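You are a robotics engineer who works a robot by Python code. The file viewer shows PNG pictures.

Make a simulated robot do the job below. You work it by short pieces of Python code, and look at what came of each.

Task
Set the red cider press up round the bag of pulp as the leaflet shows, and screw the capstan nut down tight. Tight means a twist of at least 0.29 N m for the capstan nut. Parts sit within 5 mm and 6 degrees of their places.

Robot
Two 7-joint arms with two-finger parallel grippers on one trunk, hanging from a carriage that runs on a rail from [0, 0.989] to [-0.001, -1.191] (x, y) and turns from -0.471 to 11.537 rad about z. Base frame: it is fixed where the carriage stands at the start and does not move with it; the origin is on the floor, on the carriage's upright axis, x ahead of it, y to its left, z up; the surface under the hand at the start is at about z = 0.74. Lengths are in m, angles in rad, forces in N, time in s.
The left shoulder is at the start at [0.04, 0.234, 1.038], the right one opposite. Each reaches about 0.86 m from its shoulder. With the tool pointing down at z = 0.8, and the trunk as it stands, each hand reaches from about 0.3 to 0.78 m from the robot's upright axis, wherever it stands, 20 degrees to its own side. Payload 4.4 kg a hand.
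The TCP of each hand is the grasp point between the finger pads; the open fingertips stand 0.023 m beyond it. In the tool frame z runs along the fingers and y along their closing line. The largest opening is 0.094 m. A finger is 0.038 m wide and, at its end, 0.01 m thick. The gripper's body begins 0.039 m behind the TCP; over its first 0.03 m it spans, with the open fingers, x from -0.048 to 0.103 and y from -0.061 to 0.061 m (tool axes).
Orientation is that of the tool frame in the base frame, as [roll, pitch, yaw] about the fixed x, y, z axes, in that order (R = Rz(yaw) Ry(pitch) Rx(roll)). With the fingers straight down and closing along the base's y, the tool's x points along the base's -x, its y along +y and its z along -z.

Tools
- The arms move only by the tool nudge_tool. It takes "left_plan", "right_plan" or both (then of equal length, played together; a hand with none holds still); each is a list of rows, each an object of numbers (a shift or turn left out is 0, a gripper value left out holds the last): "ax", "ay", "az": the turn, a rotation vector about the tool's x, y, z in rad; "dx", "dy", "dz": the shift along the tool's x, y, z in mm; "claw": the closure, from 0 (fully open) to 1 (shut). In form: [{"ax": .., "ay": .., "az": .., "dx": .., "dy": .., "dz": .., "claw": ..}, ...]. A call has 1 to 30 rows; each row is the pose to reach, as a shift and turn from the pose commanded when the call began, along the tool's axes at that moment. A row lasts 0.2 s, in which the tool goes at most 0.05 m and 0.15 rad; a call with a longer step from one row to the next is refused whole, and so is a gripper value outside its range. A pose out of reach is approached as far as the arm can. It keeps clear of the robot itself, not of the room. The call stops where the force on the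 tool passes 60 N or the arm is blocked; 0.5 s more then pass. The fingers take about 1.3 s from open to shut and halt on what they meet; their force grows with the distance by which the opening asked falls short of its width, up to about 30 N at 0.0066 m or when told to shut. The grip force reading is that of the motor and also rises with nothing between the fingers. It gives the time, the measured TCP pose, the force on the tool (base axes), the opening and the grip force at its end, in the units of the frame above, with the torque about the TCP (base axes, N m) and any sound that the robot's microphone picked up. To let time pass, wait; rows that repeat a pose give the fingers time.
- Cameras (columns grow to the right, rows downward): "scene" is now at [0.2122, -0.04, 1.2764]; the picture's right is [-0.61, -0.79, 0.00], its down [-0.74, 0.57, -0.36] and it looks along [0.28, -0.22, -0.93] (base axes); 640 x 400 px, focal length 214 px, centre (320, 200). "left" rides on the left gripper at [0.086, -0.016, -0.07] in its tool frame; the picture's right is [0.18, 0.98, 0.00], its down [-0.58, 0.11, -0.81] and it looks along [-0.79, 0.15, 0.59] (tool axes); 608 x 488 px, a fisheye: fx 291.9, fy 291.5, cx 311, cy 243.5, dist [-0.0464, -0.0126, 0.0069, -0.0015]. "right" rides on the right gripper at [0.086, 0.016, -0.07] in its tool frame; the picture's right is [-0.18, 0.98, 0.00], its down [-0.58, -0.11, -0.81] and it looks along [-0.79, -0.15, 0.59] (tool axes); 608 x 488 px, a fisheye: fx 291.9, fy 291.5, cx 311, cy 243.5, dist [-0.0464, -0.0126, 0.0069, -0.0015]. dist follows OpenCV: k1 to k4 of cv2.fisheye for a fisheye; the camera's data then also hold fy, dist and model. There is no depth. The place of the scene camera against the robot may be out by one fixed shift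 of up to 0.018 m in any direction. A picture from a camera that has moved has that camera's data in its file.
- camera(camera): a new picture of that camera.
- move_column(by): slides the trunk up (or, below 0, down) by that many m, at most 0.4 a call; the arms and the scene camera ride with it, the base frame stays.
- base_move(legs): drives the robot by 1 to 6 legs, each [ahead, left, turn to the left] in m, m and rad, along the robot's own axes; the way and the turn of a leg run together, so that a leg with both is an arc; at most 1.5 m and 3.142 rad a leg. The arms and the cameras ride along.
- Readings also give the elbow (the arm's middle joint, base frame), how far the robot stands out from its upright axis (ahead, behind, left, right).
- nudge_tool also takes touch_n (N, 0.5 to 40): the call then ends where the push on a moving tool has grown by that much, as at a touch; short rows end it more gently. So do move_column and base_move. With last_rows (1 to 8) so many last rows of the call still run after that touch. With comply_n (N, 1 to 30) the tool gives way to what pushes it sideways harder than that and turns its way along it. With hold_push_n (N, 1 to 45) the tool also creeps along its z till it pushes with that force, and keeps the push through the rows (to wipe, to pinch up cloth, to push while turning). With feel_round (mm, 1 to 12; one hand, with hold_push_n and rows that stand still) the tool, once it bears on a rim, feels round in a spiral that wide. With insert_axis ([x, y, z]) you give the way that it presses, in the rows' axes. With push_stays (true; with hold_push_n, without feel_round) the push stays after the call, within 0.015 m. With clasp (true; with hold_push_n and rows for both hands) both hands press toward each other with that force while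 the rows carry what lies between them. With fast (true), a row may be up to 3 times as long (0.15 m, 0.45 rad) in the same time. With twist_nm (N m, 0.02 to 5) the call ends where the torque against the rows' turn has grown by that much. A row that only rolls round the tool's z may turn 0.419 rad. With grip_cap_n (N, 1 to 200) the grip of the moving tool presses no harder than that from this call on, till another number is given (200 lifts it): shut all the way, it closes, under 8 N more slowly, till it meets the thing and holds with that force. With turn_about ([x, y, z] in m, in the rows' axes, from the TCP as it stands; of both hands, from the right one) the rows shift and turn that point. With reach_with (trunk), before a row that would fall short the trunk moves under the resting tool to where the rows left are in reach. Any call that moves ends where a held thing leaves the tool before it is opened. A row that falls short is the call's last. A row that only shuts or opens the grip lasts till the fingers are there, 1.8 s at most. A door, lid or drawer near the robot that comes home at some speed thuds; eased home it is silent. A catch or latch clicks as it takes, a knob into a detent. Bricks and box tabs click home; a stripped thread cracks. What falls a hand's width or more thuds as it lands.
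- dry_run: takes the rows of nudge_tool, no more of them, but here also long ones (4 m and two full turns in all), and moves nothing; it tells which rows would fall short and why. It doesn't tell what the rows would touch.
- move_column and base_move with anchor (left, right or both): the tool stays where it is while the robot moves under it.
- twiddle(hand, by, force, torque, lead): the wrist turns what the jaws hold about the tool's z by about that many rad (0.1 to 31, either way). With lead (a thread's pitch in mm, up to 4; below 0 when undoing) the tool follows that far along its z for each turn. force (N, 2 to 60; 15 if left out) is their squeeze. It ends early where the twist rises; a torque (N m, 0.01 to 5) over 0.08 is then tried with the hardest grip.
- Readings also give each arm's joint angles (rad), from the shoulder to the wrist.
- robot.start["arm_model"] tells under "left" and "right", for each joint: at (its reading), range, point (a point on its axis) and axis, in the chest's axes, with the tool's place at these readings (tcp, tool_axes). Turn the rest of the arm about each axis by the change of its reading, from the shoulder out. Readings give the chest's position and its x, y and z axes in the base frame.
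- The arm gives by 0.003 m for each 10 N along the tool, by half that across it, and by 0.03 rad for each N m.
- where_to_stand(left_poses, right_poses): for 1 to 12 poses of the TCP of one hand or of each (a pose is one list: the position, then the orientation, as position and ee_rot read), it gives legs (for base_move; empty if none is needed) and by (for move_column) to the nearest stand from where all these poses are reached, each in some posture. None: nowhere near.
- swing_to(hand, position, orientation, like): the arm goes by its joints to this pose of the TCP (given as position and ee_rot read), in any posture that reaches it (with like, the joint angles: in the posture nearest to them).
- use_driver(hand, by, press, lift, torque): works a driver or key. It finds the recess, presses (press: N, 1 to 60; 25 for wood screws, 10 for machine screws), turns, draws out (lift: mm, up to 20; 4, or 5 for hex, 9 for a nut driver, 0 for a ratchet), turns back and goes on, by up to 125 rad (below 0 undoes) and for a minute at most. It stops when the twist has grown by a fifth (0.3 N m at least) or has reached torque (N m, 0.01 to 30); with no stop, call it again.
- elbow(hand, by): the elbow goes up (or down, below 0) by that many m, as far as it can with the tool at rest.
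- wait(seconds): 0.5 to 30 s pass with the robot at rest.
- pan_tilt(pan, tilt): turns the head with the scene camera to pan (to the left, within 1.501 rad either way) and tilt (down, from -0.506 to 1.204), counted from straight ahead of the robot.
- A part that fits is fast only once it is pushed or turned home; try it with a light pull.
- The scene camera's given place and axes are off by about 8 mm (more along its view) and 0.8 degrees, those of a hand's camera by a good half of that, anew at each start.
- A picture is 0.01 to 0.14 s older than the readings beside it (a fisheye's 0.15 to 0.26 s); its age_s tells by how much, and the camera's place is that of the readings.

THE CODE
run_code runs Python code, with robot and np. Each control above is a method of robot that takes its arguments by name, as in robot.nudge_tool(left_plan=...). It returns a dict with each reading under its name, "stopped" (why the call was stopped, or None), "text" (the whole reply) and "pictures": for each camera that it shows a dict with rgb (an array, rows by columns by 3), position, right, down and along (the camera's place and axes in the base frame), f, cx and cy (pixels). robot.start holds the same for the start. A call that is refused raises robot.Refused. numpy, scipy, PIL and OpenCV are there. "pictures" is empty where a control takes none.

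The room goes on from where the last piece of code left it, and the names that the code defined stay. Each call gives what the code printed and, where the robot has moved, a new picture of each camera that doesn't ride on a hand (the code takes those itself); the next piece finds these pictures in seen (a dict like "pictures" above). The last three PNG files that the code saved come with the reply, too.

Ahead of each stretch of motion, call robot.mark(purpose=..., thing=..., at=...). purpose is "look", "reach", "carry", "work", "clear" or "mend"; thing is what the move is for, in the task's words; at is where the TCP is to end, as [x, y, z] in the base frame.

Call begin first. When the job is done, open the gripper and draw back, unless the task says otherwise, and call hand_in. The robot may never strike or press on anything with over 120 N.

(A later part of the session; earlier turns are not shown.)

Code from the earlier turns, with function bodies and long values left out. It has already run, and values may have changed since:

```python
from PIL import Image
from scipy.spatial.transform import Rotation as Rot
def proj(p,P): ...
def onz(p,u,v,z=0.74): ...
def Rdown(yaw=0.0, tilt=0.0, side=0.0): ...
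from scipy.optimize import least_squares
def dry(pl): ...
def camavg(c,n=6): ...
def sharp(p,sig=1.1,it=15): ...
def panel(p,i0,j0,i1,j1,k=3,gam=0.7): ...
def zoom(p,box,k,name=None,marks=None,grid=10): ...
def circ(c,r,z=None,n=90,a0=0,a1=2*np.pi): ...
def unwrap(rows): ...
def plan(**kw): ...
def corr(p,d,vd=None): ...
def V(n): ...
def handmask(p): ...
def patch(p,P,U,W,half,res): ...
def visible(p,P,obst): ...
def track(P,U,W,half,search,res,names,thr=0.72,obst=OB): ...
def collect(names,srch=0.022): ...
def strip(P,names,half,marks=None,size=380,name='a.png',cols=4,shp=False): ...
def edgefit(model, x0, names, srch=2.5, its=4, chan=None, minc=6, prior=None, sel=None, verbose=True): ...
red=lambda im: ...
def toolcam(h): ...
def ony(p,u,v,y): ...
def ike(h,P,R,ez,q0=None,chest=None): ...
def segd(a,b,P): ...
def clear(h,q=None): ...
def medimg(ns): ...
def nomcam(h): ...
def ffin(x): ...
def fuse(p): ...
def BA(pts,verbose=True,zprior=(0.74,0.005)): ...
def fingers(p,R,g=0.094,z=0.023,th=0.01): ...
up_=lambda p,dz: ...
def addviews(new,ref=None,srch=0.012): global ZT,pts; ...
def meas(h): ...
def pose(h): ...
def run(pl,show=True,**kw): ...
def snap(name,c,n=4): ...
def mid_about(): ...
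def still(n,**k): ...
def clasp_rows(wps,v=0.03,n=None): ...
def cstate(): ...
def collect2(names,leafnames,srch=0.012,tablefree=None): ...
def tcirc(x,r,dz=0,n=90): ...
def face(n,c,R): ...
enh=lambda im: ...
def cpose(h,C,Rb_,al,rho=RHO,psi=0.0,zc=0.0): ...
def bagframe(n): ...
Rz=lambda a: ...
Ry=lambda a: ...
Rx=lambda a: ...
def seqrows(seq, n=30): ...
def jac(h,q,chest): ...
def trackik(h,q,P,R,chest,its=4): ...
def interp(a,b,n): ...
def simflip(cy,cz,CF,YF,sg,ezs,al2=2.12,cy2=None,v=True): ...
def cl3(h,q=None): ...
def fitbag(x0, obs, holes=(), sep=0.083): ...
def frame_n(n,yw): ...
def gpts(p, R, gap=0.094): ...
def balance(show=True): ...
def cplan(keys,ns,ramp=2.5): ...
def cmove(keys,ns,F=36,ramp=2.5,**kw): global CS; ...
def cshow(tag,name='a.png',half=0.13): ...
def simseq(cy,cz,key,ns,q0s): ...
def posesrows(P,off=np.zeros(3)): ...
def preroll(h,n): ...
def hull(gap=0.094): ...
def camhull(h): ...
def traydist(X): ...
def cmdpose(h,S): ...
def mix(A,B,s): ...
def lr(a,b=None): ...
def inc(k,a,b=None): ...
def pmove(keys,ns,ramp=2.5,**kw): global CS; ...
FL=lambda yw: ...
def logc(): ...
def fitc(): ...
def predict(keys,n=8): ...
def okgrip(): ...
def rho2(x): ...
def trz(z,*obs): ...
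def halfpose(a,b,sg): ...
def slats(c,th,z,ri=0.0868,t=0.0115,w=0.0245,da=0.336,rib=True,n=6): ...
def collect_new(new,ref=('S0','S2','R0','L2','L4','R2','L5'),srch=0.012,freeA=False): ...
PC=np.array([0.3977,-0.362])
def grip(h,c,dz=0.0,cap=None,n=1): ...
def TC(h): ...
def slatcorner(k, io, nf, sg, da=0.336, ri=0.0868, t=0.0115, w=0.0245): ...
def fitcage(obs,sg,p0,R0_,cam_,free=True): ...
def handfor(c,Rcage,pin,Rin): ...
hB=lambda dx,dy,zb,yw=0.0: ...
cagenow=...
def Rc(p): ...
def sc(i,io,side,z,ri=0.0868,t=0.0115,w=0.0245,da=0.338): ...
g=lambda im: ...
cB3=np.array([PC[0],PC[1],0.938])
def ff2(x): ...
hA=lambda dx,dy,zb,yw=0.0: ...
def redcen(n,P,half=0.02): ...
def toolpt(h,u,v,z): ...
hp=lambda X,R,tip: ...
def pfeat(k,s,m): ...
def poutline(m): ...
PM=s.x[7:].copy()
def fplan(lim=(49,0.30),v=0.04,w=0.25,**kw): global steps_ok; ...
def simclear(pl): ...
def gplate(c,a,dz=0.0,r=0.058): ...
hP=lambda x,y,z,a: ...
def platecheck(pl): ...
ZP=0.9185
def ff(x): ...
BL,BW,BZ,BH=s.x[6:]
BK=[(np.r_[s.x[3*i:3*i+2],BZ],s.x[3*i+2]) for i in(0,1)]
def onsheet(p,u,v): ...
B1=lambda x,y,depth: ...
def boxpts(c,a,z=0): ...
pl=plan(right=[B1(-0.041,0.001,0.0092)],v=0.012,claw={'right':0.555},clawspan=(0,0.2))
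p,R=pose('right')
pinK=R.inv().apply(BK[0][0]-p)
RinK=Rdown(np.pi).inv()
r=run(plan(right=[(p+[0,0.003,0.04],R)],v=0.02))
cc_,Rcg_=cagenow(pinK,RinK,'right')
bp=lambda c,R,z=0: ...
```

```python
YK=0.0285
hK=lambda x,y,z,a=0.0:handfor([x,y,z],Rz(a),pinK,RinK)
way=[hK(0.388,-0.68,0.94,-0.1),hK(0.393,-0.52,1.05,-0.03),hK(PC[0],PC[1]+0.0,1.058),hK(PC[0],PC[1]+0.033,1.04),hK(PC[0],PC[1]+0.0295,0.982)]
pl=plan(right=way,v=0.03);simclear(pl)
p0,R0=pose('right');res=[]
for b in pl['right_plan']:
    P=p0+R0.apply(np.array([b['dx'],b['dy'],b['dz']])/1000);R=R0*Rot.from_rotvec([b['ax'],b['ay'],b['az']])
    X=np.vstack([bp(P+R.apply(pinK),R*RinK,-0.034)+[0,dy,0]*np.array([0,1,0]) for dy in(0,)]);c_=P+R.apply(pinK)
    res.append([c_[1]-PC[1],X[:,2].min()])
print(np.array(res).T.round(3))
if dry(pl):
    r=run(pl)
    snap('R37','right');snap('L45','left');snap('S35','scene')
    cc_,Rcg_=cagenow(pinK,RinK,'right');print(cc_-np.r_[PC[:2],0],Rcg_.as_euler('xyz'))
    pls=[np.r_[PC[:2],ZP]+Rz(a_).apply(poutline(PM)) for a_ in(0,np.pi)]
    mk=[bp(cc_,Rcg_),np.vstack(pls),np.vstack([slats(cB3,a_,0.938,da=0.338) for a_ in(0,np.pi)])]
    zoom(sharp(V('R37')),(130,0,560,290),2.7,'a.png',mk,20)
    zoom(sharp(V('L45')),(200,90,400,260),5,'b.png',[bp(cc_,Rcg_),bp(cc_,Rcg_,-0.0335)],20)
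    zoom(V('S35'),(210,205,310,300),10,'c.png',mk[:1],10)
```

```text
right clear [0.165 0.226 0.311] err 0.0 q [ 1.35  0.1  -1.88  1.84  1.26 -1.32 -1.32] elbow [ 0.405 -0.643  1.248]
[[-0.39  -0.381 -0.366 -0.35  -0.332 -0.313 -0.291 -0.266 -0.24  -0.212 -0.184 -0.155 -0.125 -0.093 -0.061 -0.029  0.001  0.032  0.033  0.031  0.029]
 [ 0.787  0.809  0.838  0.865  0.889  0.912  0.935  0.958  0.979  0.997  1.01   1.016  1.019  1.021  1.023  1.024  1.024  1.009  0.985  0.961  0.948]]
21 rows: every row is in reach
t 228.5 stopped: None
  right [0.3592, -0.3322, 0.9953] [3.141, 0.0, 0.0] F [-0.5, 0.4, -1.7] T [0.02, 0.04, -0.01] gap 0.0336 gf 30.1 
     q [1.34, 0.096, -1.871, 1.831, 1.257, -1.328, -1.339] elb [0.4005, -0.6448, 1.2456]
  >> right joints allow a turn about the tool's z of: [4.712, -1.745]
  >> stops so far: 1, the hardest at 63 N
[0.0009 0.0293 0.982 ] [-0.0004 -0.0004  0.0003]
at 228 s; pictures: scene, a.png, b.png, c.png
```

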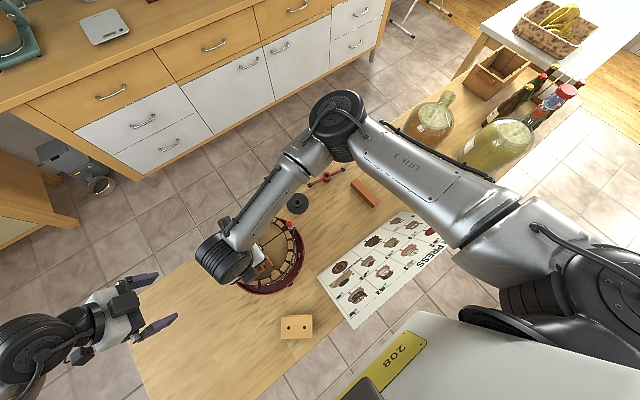

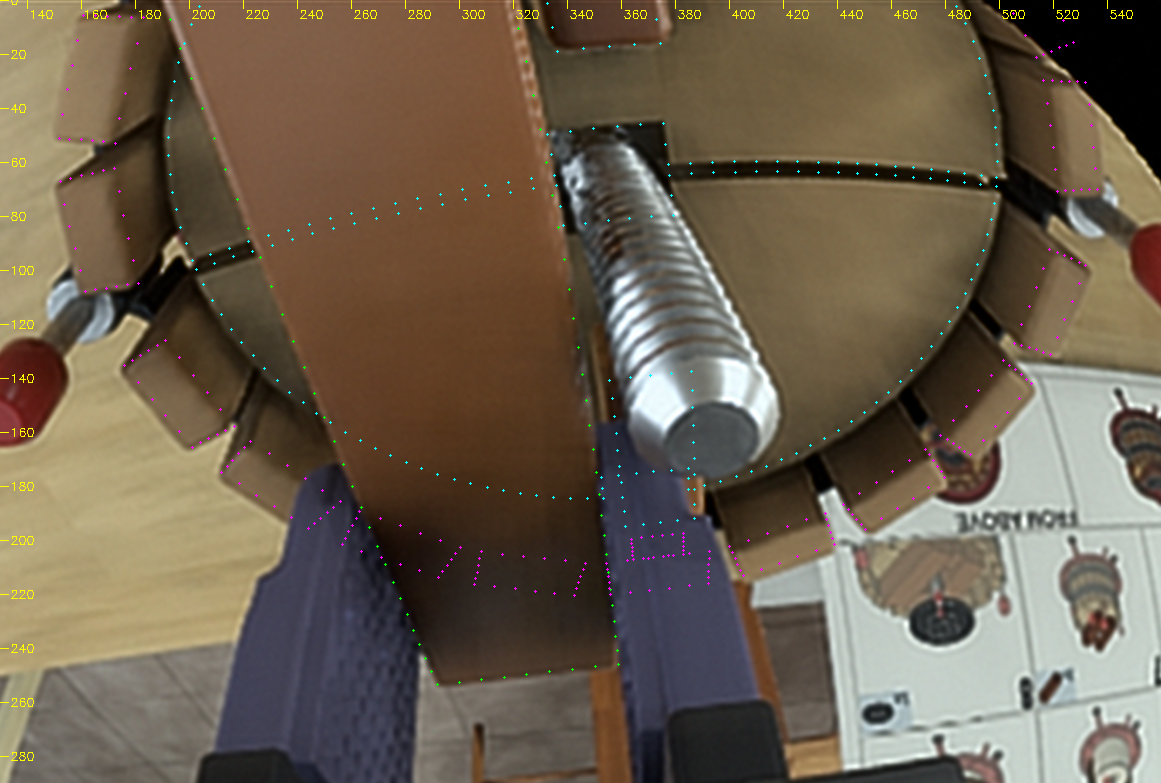

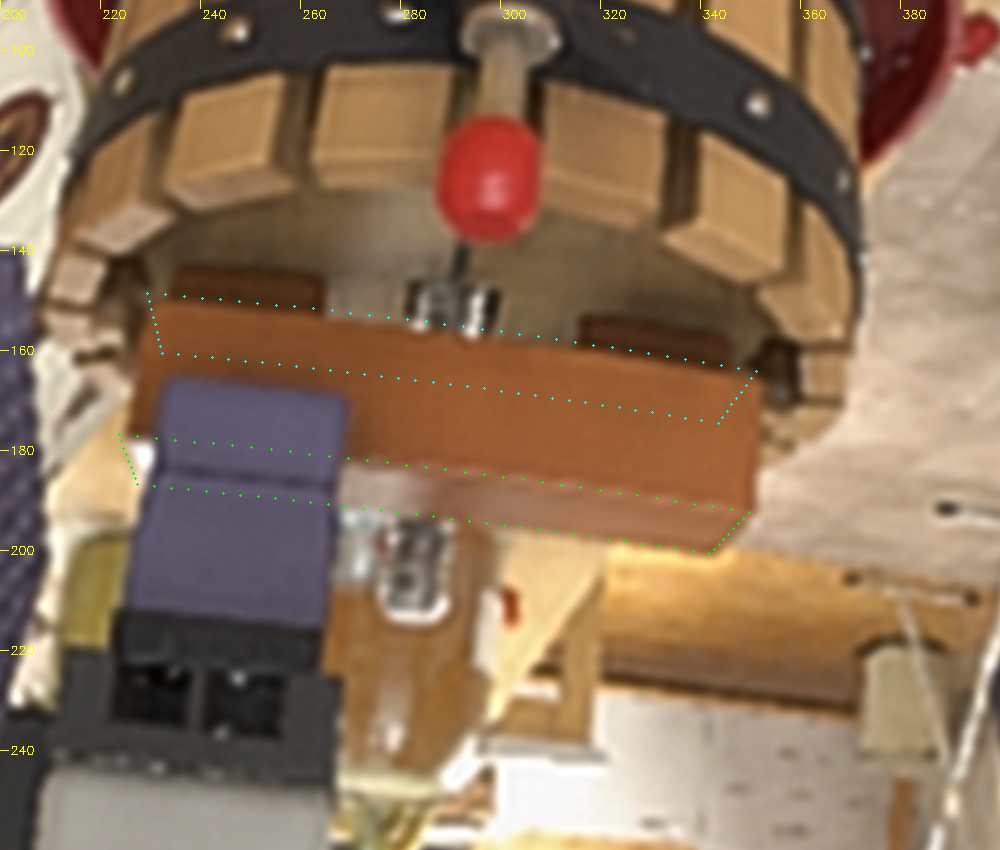

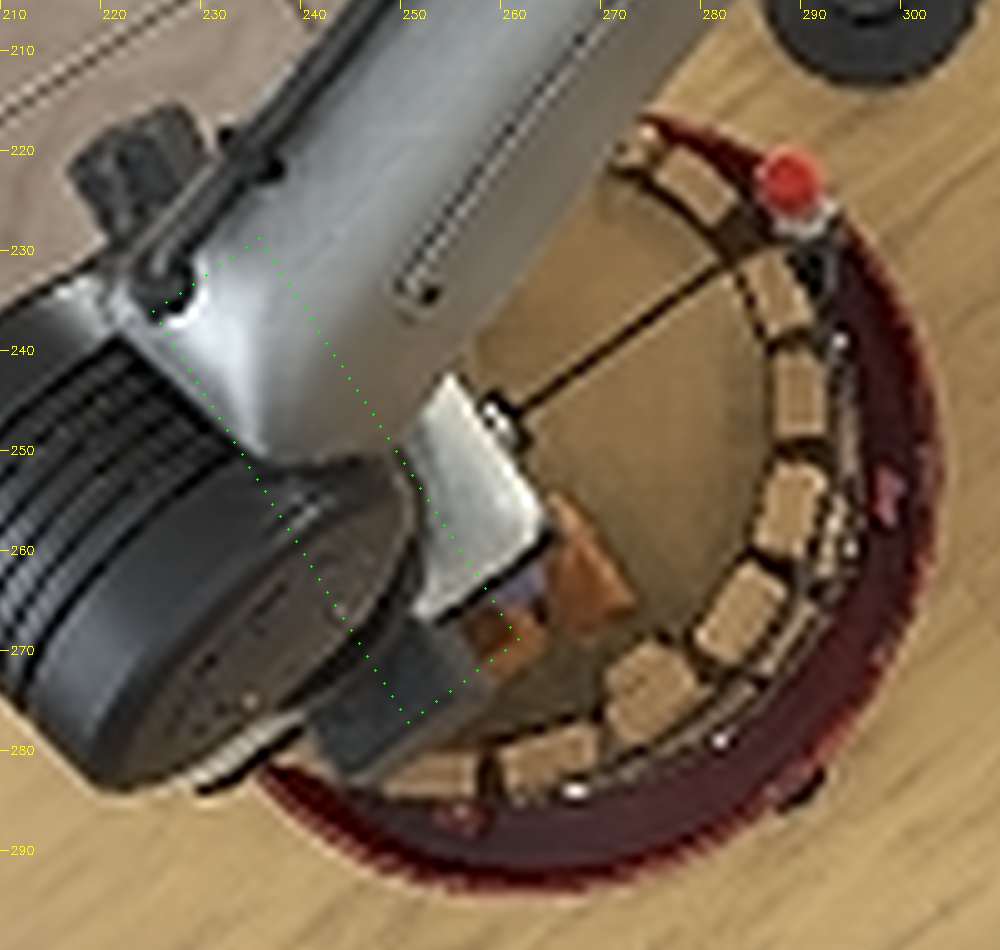

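```python
tg=hK(PC[0]-0.001,PC[1]+YK,0.9545)
print(tg[0])
r=run(plan(right=[tg],v=0.008),touch_n=3)
snap('R38','right');snap('L46','left')
cc_,Rcg_=cagenow(pinK,RinK,'right');print(cc_-np.r_[PC[:2],0],Rcg_.as_euler('xyz'))
mk=[bp(cc_,Rcg_),np.vstack(pls),np.vstack([slats(cB3,a_,0.938,da=0.338) for a_ in(0,np.pi)])]
zoom(sharp(V('R38')),(130,0,560,290),2.7,'a.png',mk,20)
zoom(sharp(V('L46')),(200,90,400,260),5,'b.png',[bp(cc_,Rcg_),bp(cc_,Rcg_,-0.0335)],20)
```

```text
[ 0.3557 -0.3335  0.9676]
t 230.4 stopped: stopped in row 5 (right hand): the force on the tool changed by as much as was asked; the commanded pose now lies on the row's line, as far along as the tool got
  right [0.3574, -0.3326, 0.972] [-3.141, 0.001, -0.001] F [-0.1, 0.7, 0.7] T [-0.04, 0.07, 0.03] gap 0.0336 gf 29.8 
     q [1.304, 0.091, -1.899, 1.801, 1.218, -1.304, -1.342] elb [0.3993, -0.6419, 1.2275]
  >> right joints allow a turn about the tool's z of: [4.887, -1.745]
  >> stops so far: 1, the hardest at 63 N
  >> stopped in row 5 (right hand): the force on the tool changed by as much as was asked; the commanded pose now lies on the row's line, as far along as the tool got
[0.0001 0.0287 0.9587] [-0.0002 -0.0001  0.0001]
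at 230 s; pictures: scene, a.png, b.png
```

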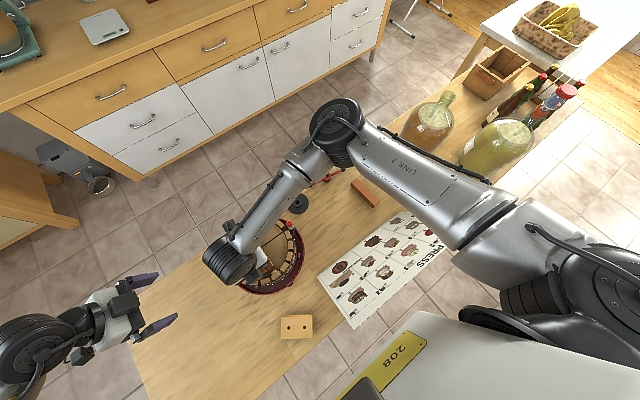

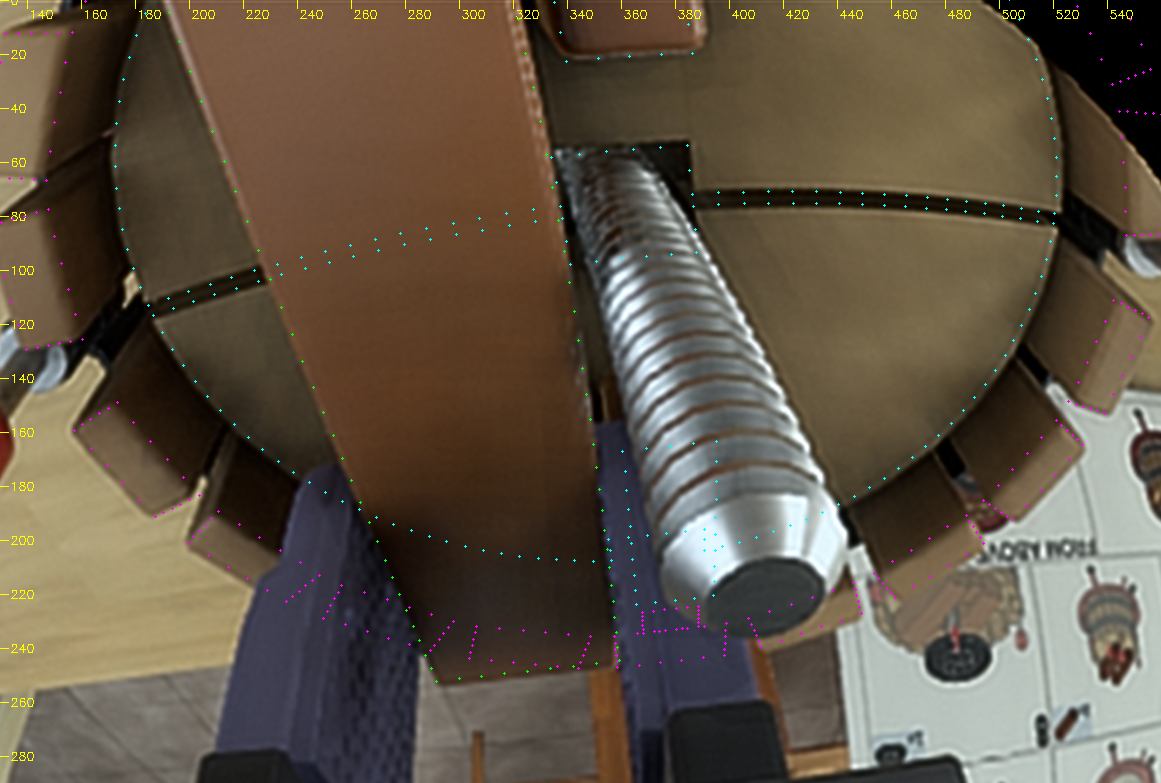

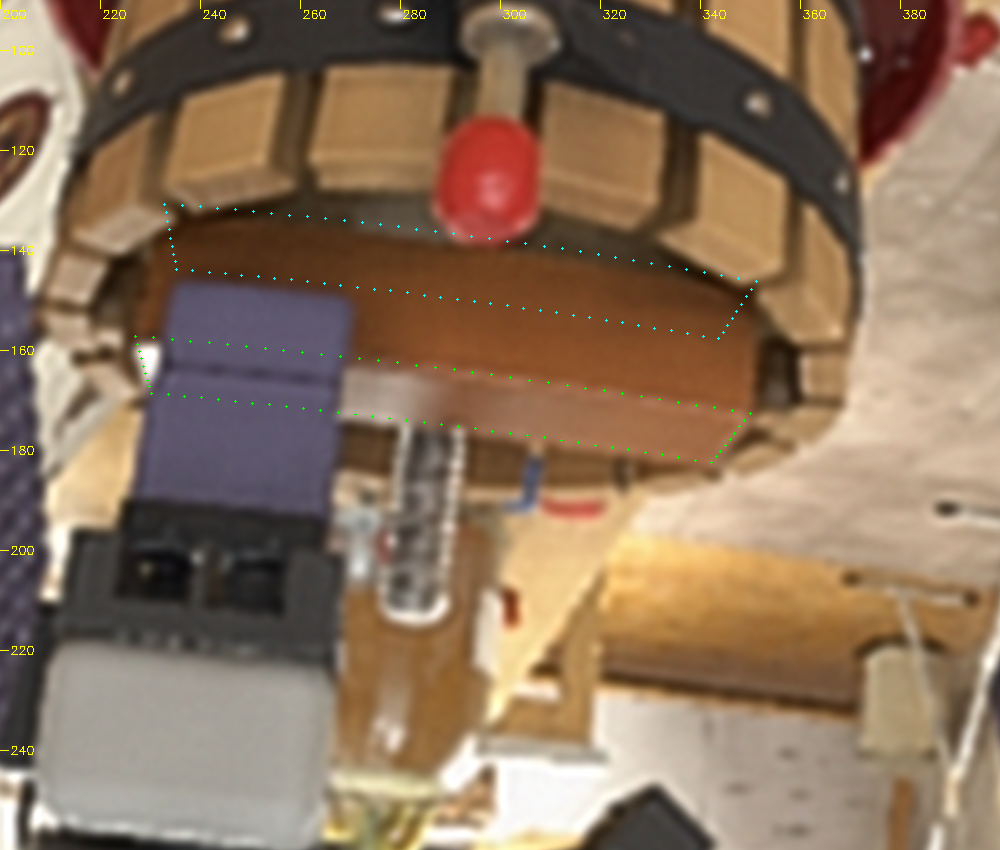

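```python
robot.mark(purpose='clear',thing='first block',at=list(pose('right')[0]+[0,0,0.05]))
r=grip('right',0.57,dz=-0.0007)
snap('R39','right');snap('L47','left')
nom=[boxpts([PC[0],PC[1]+s_*YK,ZP+0.0333],0) for s_ in(1,-1)]
zoom(sharp(V('R39')),(130,0,560,290),2.7,'a.png',[nom[0],np.vstack(pls)],20)
zoom(sharp(V('L47')),(200,90,400,260),5,'b.png',[nom[0]],20)
```

```text
t 231.2 stopped: None
  right [0.3574, -0.3326, 0.972] [3.141, 0.001, -0.001] F [0.1, 0.1, 0.0] T [-0.01, 0.0, 0.02] gap 0.0406 gf 0.0 
     q [1.304, 0.091, -1.899, 1.801, 1.22, -1.304, -1.342] elb [0.3993, -0.6419, 1.2275]
  >> right joints allow a turn about the tool's z of: [4.887, -1.745]
  >> stops so far: 1, the hardest at 63 N
at 231 s; pictures: scene, a.png, b.png
```

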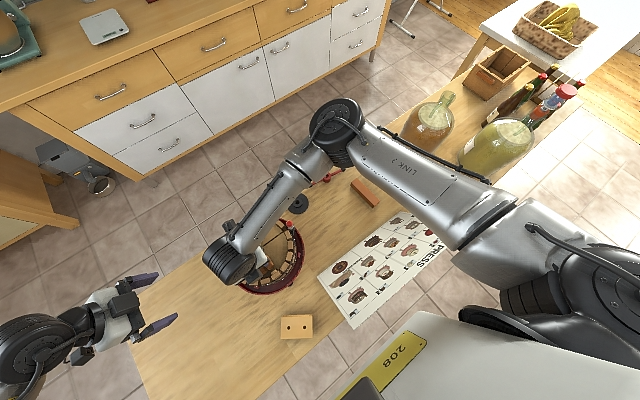

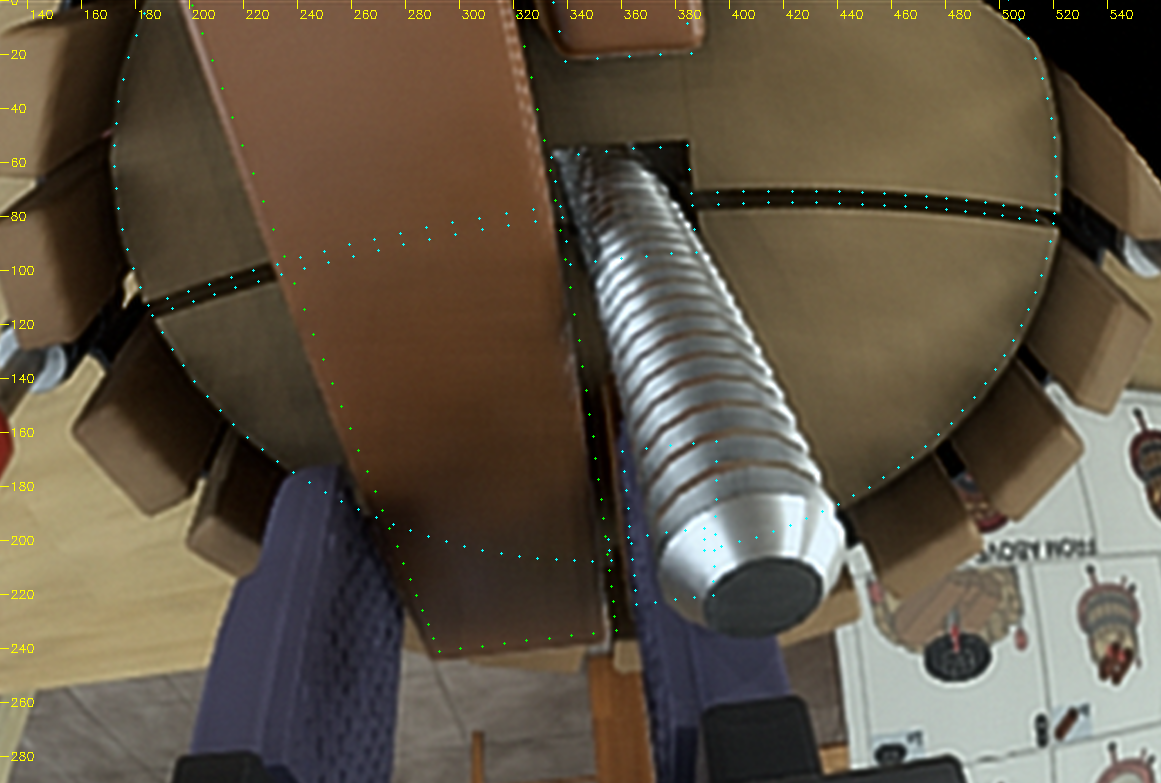

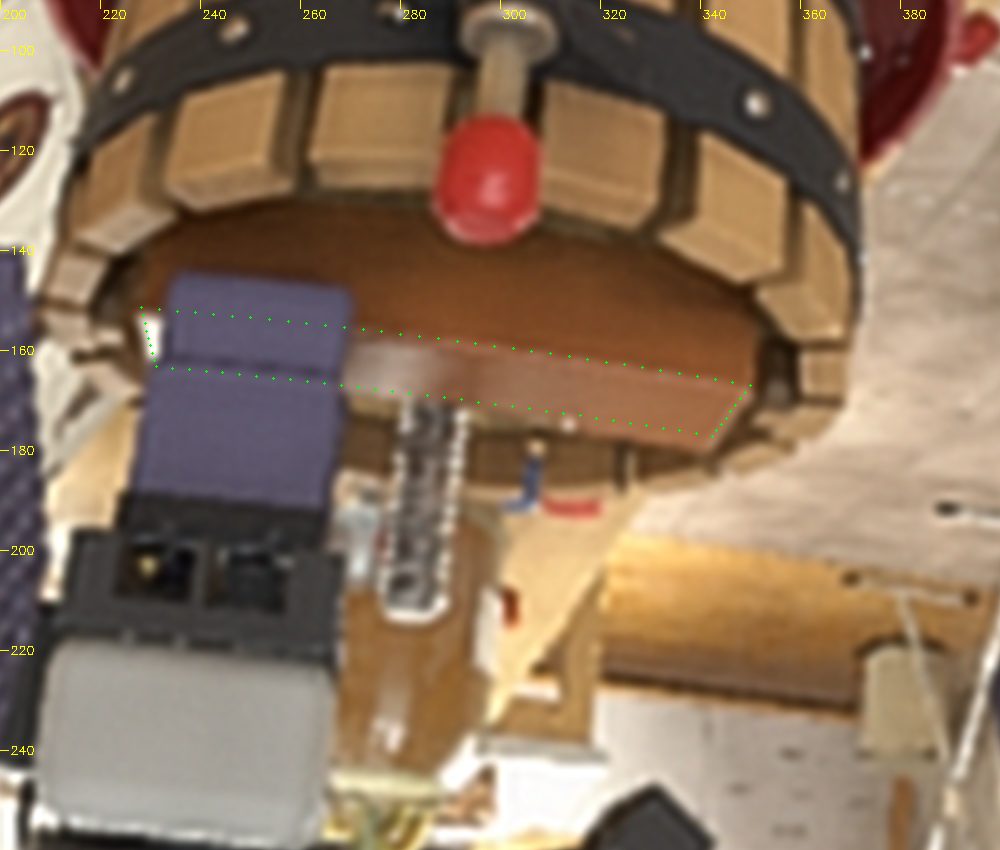

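```python
ob=[('R36',-1,1,402.5,192),('R36',-1,-1,454,180.5),('R35',-1,1,413,246.5),('R35',-1,-1,473.5,234),('R34',-1,1,428.5,176.5),('R34',-1,-1,500.5,162)]
ed=[('R35',-1,460,10),('R35',-1,477.5,130),('R36',-1,424.5,10),('R36',-1,445,90),('R34',-1,490,10),('R34',-1,501,100)]
def ff(x):
    o=[]
    for n,sx,sy,u,v in ob: o+=list(proj(V(n),np.r_[x[:2],BZ]+Rz(x[2]).apply([sx*BL/2,sy*BW/2,0]))-[u,v])
    for n,sy,u,v in ed: o.append((Rz(-x[2]).apply(onz(V(n),u,v,BZ)-np.r_[x[:2],BZ])[1]-sy*BW/2)/0.0005)
    return np.array(o)
s=least_squares(ff,[0.3737,-0.804,0.04],x_scale=0.001);print(s.x.round(4),s.fun.round(1))
c2,a2=np.r_[s.x[:2],BZ],s.x[2]
zoom(V('S35'),(330,165,390,225),12,'b.png',[boxpts(c2,a2)],10)
RB2=Rdown(np.pi+a2)
B2=lambda x,y,depth:(c2+Rz(a2).apply([x,y,0.023-depth]),RB2)
p,R=pose('right')
way=[(p+[-0.002,0,0.045],R),(np.array([0.345,-0.45,1.03]),R),(np.array([0.335,-0.72,0.91]),RB2),B2(-0.041,0,-0.022)]
pl=plan(right=way,v=0.035,claw={'right':0.42},clawspan=(0.3,0.7));simclear(pl)
if dry(pl):
    robot.mark(purpose='reach',thing='second block',at=list(B2(-0.041,0,0.009)[0]))
    r=run(pl)
    snap('R40','right');snap('S36','scene');snap('L48','left')
    zoom(sharp(V('R40')),(160,0,480,260),3,'a.png',[boxpts(c2,a2)],20)
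    zoom(V('S36'),(210,205,310,300),10,'c.png',[nom[0]],10)
```

```text
[ 0.372  -0.8049  0.0481] [ 0.   0.5  0.4 -0.5  0.5  0.8 -0.3 -1.5 -1.2  1.   0.2 -0.5 -0.7 -0.7  1.3  0.1  0.2  0.7]
right clear [0.157 0.206 0.295] err 0.0 q [ 1.18  1.09 -2.24  1.77  0.99 -0.67 -2.15] elbow [ 0.214 -0.956  1.246]
18 rows: every row is in reach
t 235.2 stopped: None
  right [0.3293, -0.8068, 0.8155] [-3.141, -0.003, 0.048] F [0.4, -0.1, -0.1] T [0.06, 0.0, 0.0] gap 0.0543 gf 0.2 
     q [1.126, 1.089, -2.175, 1.761, 0.979, -0.682, -2.166] elb [0.2054, -0.9557, 1.2421]
  >> right joints allow a turn about the tool's z of: [5.411, -1.047]
  >> stops so far: 1, the hardest at 63 N
at 235 s; pictures: scene, b.png, a.png, c.png
```

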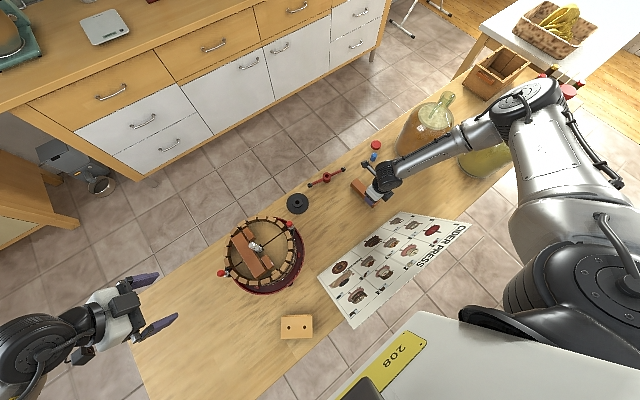

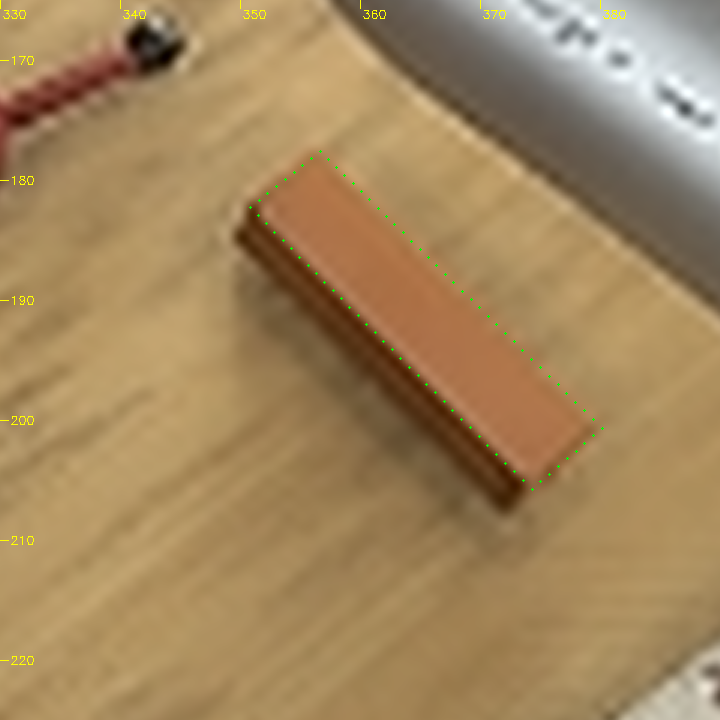

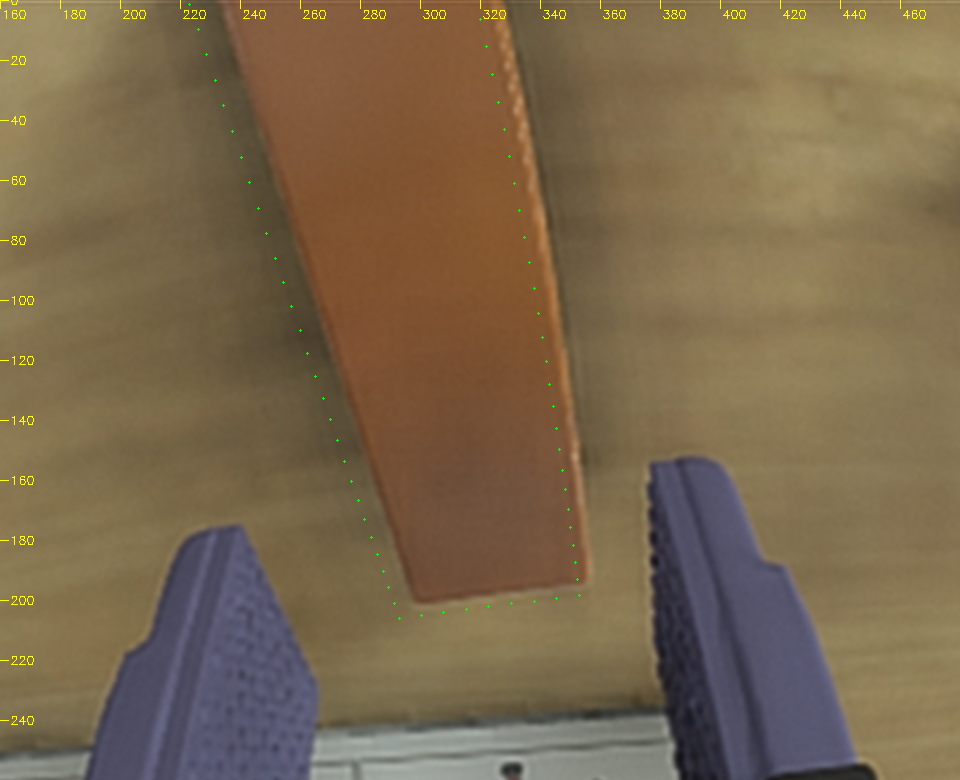

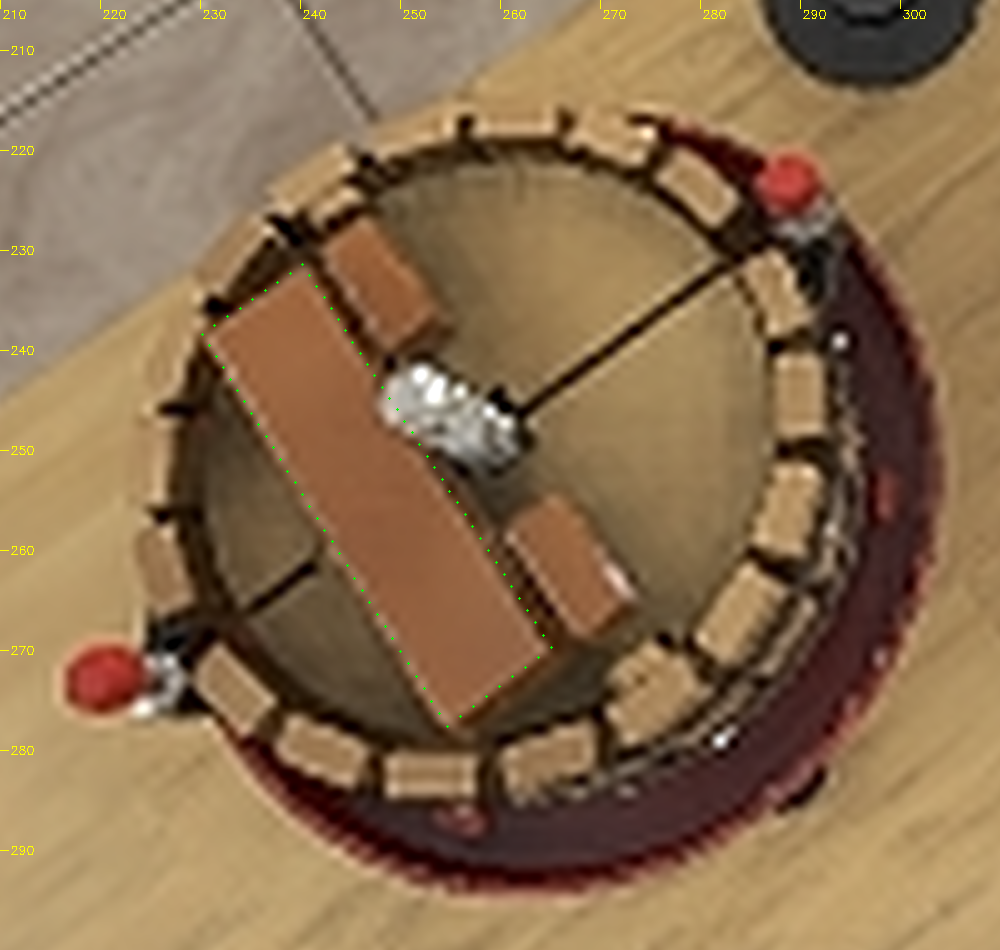

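```python
Tc=TC('right')
def ff(x):
    o=[]
    for sx,sy,u,v in[(-1,-1,298.3,201),(-1,1,357,193.7)]: o+=list(proj(Tc,x[:3]+Rz(x[3]).apply([sx*BL/2,sy*0.0334/2,0]))-[u,v])
    for sy,u,v in[(-1,234,5),(-1,262,100),(1,331,5),(1,346.5,100)]: o.append((Rz(-x[3]).apply(toolpt('right',u,v,x[2])-x[:3])[1]-sy*0.0334/2)/0.0004)
    return np.array(o)
s=least_squares(ff,[0.041,0,0.045,0],x_scale=0.001);print(s.x.round(4),s.fun.round(1))
p,R=pose('right')
c2b=p+R.apply(s.x[:3]);a2b=a2-s.x[3];print(c2b,c2,a2b)
c2=np.r_[c2b[:2],0.5*(c2b[2]+BZ)];a2=0.5*(a2+a2b);RB2=Rdown(np.pi+a2)
r=run(plan(right=[B2(-0.041,0,0.009)],v=0.015),touch_n=5)
if not r['stopped']:
    r=grip('right',1.0)
    snap('R41','right')
    Image.fromarray(np.hstack([zoom(sharp(V(n)),(170,0,400,290),2.7,None,None,20) for n in('R35','R41')])).save('a.png')
```

```text
[0.0463 0.0032 0.0424 0.0067] [-2.   0.5  1.   0.1  0.4 -1.8  0.9 -0.2]
[ 0.3766 -0.8079  0.7743] [ 0.372  -0.8049  0.7727] 0.04139591265864979
t 236.8 stopped: None
  right [0.3345, -0.8084, 0.7873] [-3.141, -0.003, 0.048] F [-0.5, 0.5, -0.2] T [-0.01, 0.01, 0.02] gap 0.0543 gf 0.2 
     q [1.073, 1.031, -2.171, 1.66, 0.995, -0.623, -2.176] elb [0.2174, -0.9467, 1.2228]
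  >> right joints allow a turn about the tool's z of: [5.585, -1.047]
  >> stops so far: 1, the hardest at 63 N
t 238.0 stopped: None
  right [0.3343, -0.8086, 0.7875] [-3.141, -0.003, 0.048] F [0.3, -0.1, 0.1] T [-0.02, -0.07, 0.0] gap 0.0332 gf 29.5 
     q [1.073, 1.031, -2.171, 1.66, 0.993, -0.623, -2.176] elb [0.2174, -0.9467, 1.2228]
  >> right joints allow a turn about the tool's z of: [5.585, -1.047]
  >> stops so far: 1, the hardest at 63 N
at 238 s; pictures: scene, a.png
```

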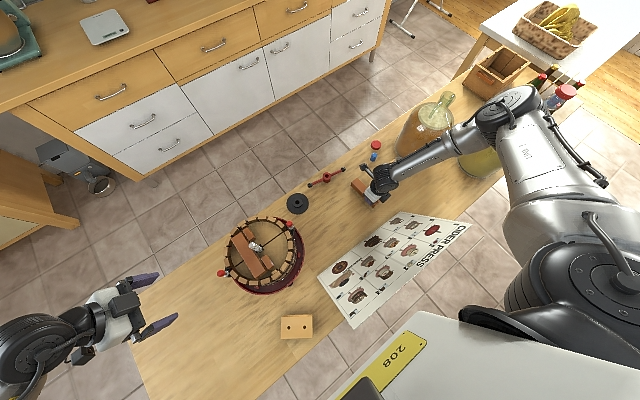

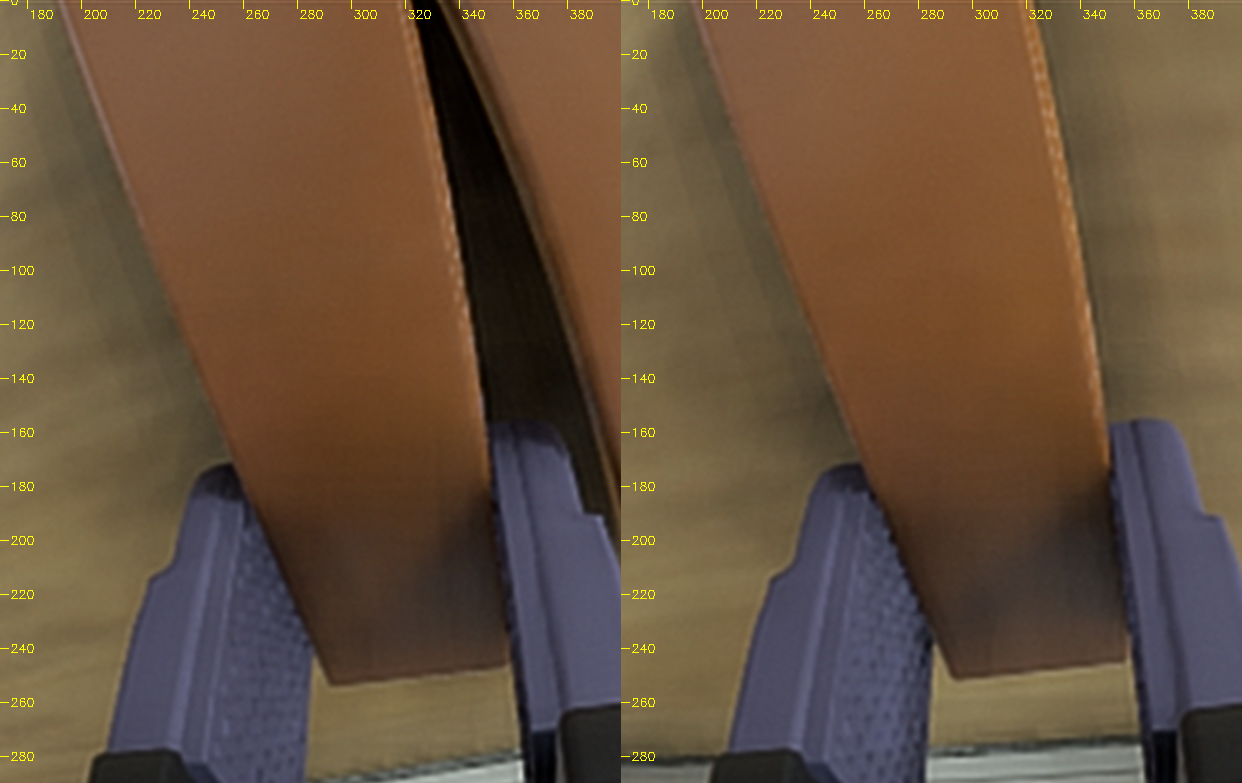

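```python
p,R=pose('right')
pinK=np.array([0.0410,0,0.0148])
way=[(p+[0,0,0.04],R),hK(0.385,-0.69,0.95,0.03),hK(0.394,-0.52,1.025,0.0),hK(PC[0]-0.001,PC[1]-0.05,1.02),hK(PC[0]-0.001,PC[1]-0.0305,0.98)]
pl=plan(right=way,v=0.03);simclear(pl)
p0,R0=pose('right');res=[]
for b in pl['right_plan']:
    P=p0+R0.apply(np.array([b['dx'],b['dy'],b['dz']])/1000);R=R0*Rot.from_rotvec([b['ax'],b['ay'],b['az']]);c_=P+R.apply(pinK)
    res.append([c_[1]-PC[1],c_[2]-0.0335])
print(np.array(res).T.round(3))
if dry(pl):
    robot.mark(purpose='carry',thing='second block',at=[PC[0]-0.041,PC[1]-YK,0.971])
    r=run(pl)
    snap('R42','right');snap('L49','left');snap('S37','scene')
    cc_,Rcg_=cagenow(pinK,RinK,'right');print(cc_-np.r_[PC[:2],0],Rcg_.as_euler('xyz'))
    mk=[bp(cc_,Rcg_),np.vstack(pls),np.vstack([slats(cB3,a_,0.938,da=0.338) for a_ in(0,np.pi)]),nom[0]]
    zoom(sharp(V('R42')),(60,0,490,290),2.7,'a.png',mk,20)
    zoom(sharp(V('L49')),(200,90,400,260),5,'b.png',[bp(cc_,Rcg_),nom[0]],20)
    zoom(V('S37'),(210,205,310,300),10,'c.png',mk[:1],10)
```

```text
right clear [0.165 0.197 0.291] err 0.0 q [ 1.33  0.26 -1.88  1.98  1.2  -1.34 -1.35] elbow [ 0.397 -0.705  1.244]
[[-0.446 -0.446 -0.442 -0.429 -0.408 -0.383 -0.356 -0.33  -0.306 -0.279 -0.251 -0.221 -0.191 -0.162 -0.129 -0.094 -0.063 -0.043 -0.034 -0.03 ]
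 [ 0.75   0.772  0.8    0.827  0.852  0.876  0.897  0.915  0.932  0.949  0.965  0.978  0.987  0.991  0.991  0.99   0.988  0.981  0.958  0.946]]
20 rows: every row is in reach
t 243.2 stopped: None
  right [0.3607, -0.392, 0.9946] [-3.141, 0.004, 0.001] F [-0.4, 0.4, -0.6] T [-0.04, 0.05, 0.0] gap 0.0332 gf 29.4 
     q [1.335, 0.26, -1.874, 1.96, 1.215, -1.332, -1.368] elb [0.394, -0.708, 1.2426]
  >> right joints allow a turn about the tool's z of: [4.712, -1.745]
  >> stops so far: 1, the hardest at 63 N
[ 0.0036 -0.0307  0.9806] [-0.0001  0.0043  0.0019]
at 243 s; pictures: scene, a.png, b.png, c.png
```

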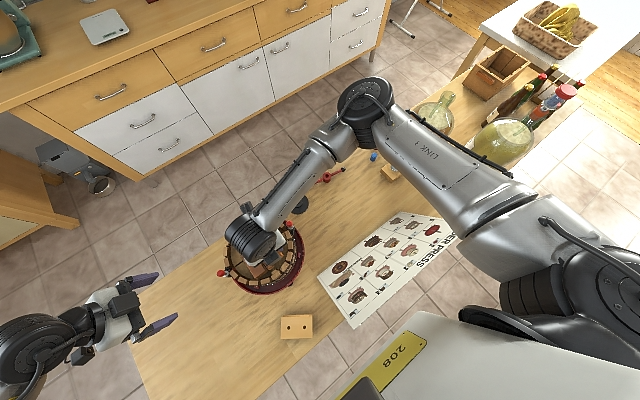

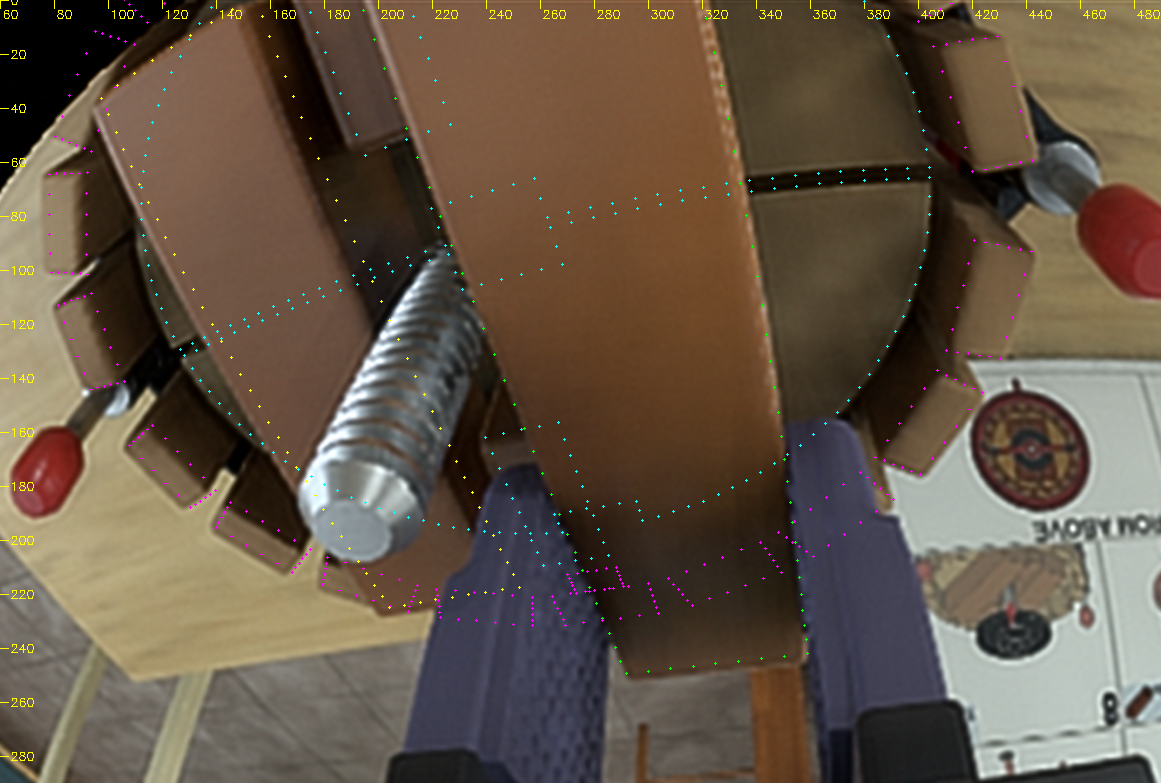

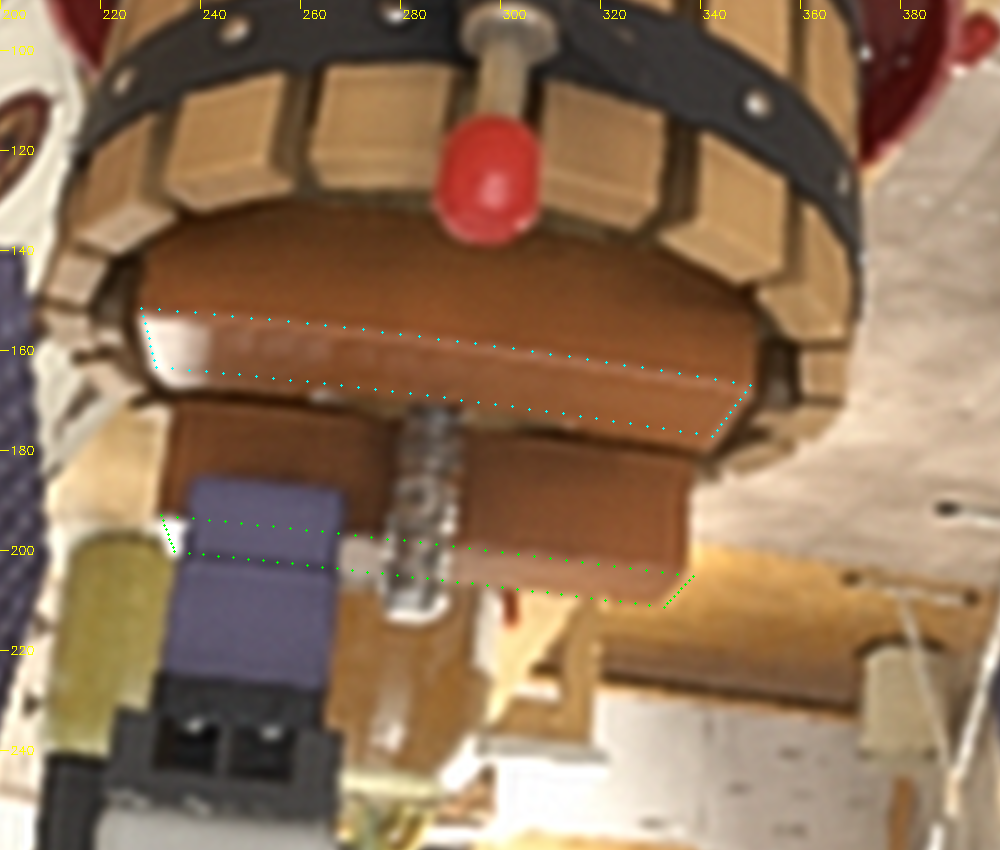

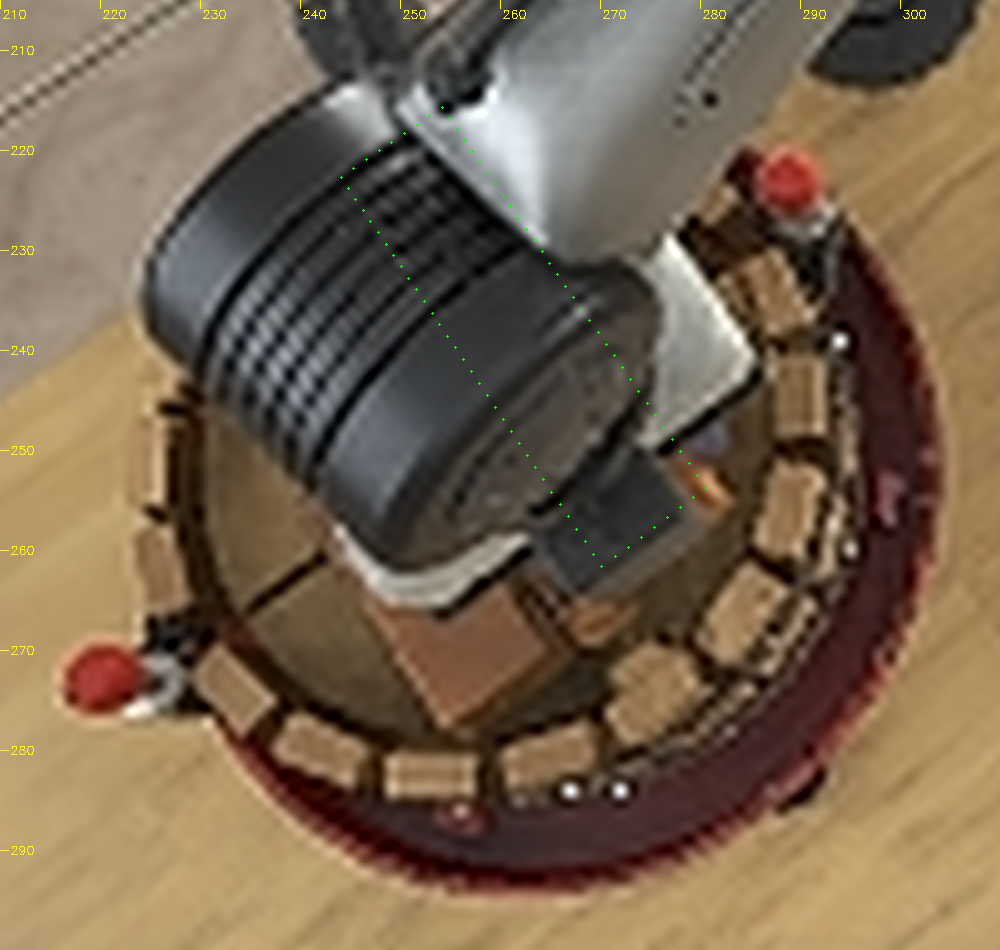

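```python
t1=hK(PC[0]+0.0007,PC[1]-0.029,0.972);tg=hK(PC[0]+0.0007,PC[1]-YK,0.9525)
r=run(plan(right=[t1,tg],v=0.008),touch_n=3)
snap('R43','right');snap('L50','left')
cc_,Rcg_=cagenow(pinK,RinK,'right');print(cc_-np.r_[PC[:2],0],Rcg_.as_euler('xyz'))
mk=[bp(cc_,Rcg_),np.vstack(pls),np.vstack([slats(cB3,a_,0.938,da=0.338) for a_ in(0,np.pi)])]
zoom(sharp(V('R43')),(60,0,490,290),2.7,'a.png',mk,20)
zoom(sharp(V('L50')),(200,90,400,260),5,'b.png',[bp(cc_,Rcg_)],20)
```

```text
t 245.0 stopped: stopped in row 5 (right hand): the force on the tool changed by as much as was asked; the commanded pose now lies on the row's line, as far along as the tool got
  right [0.3568, -0.3906, 0.9715] [3.141, 0.004, -0.008] F [-0.2, 0.0, 0.3] T [0.03, 0.05, -0.01] gap 0.0332 gf 30.3 
     q [1.295, 0.248, -1.899, 1.927, 1.173, -1.309, -1.361] elb [0.3907, -0.7021, 1.2287]
  >> right joints allow a turn about the tool's z of: [4.887, -1.745]
  >> stops so far: 1, the hardest at 63 N
  >> stopped in row 5 (right hand): the force on the tool changed by as much as was asked; the commanded pose now lies on the row's line, as far along as the tool got
[-0.0012 -0.0288  0.9573] [-0.0005  0.0042 -0.0068]
at 245 s; pictures: scene, a.png, b.png
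```

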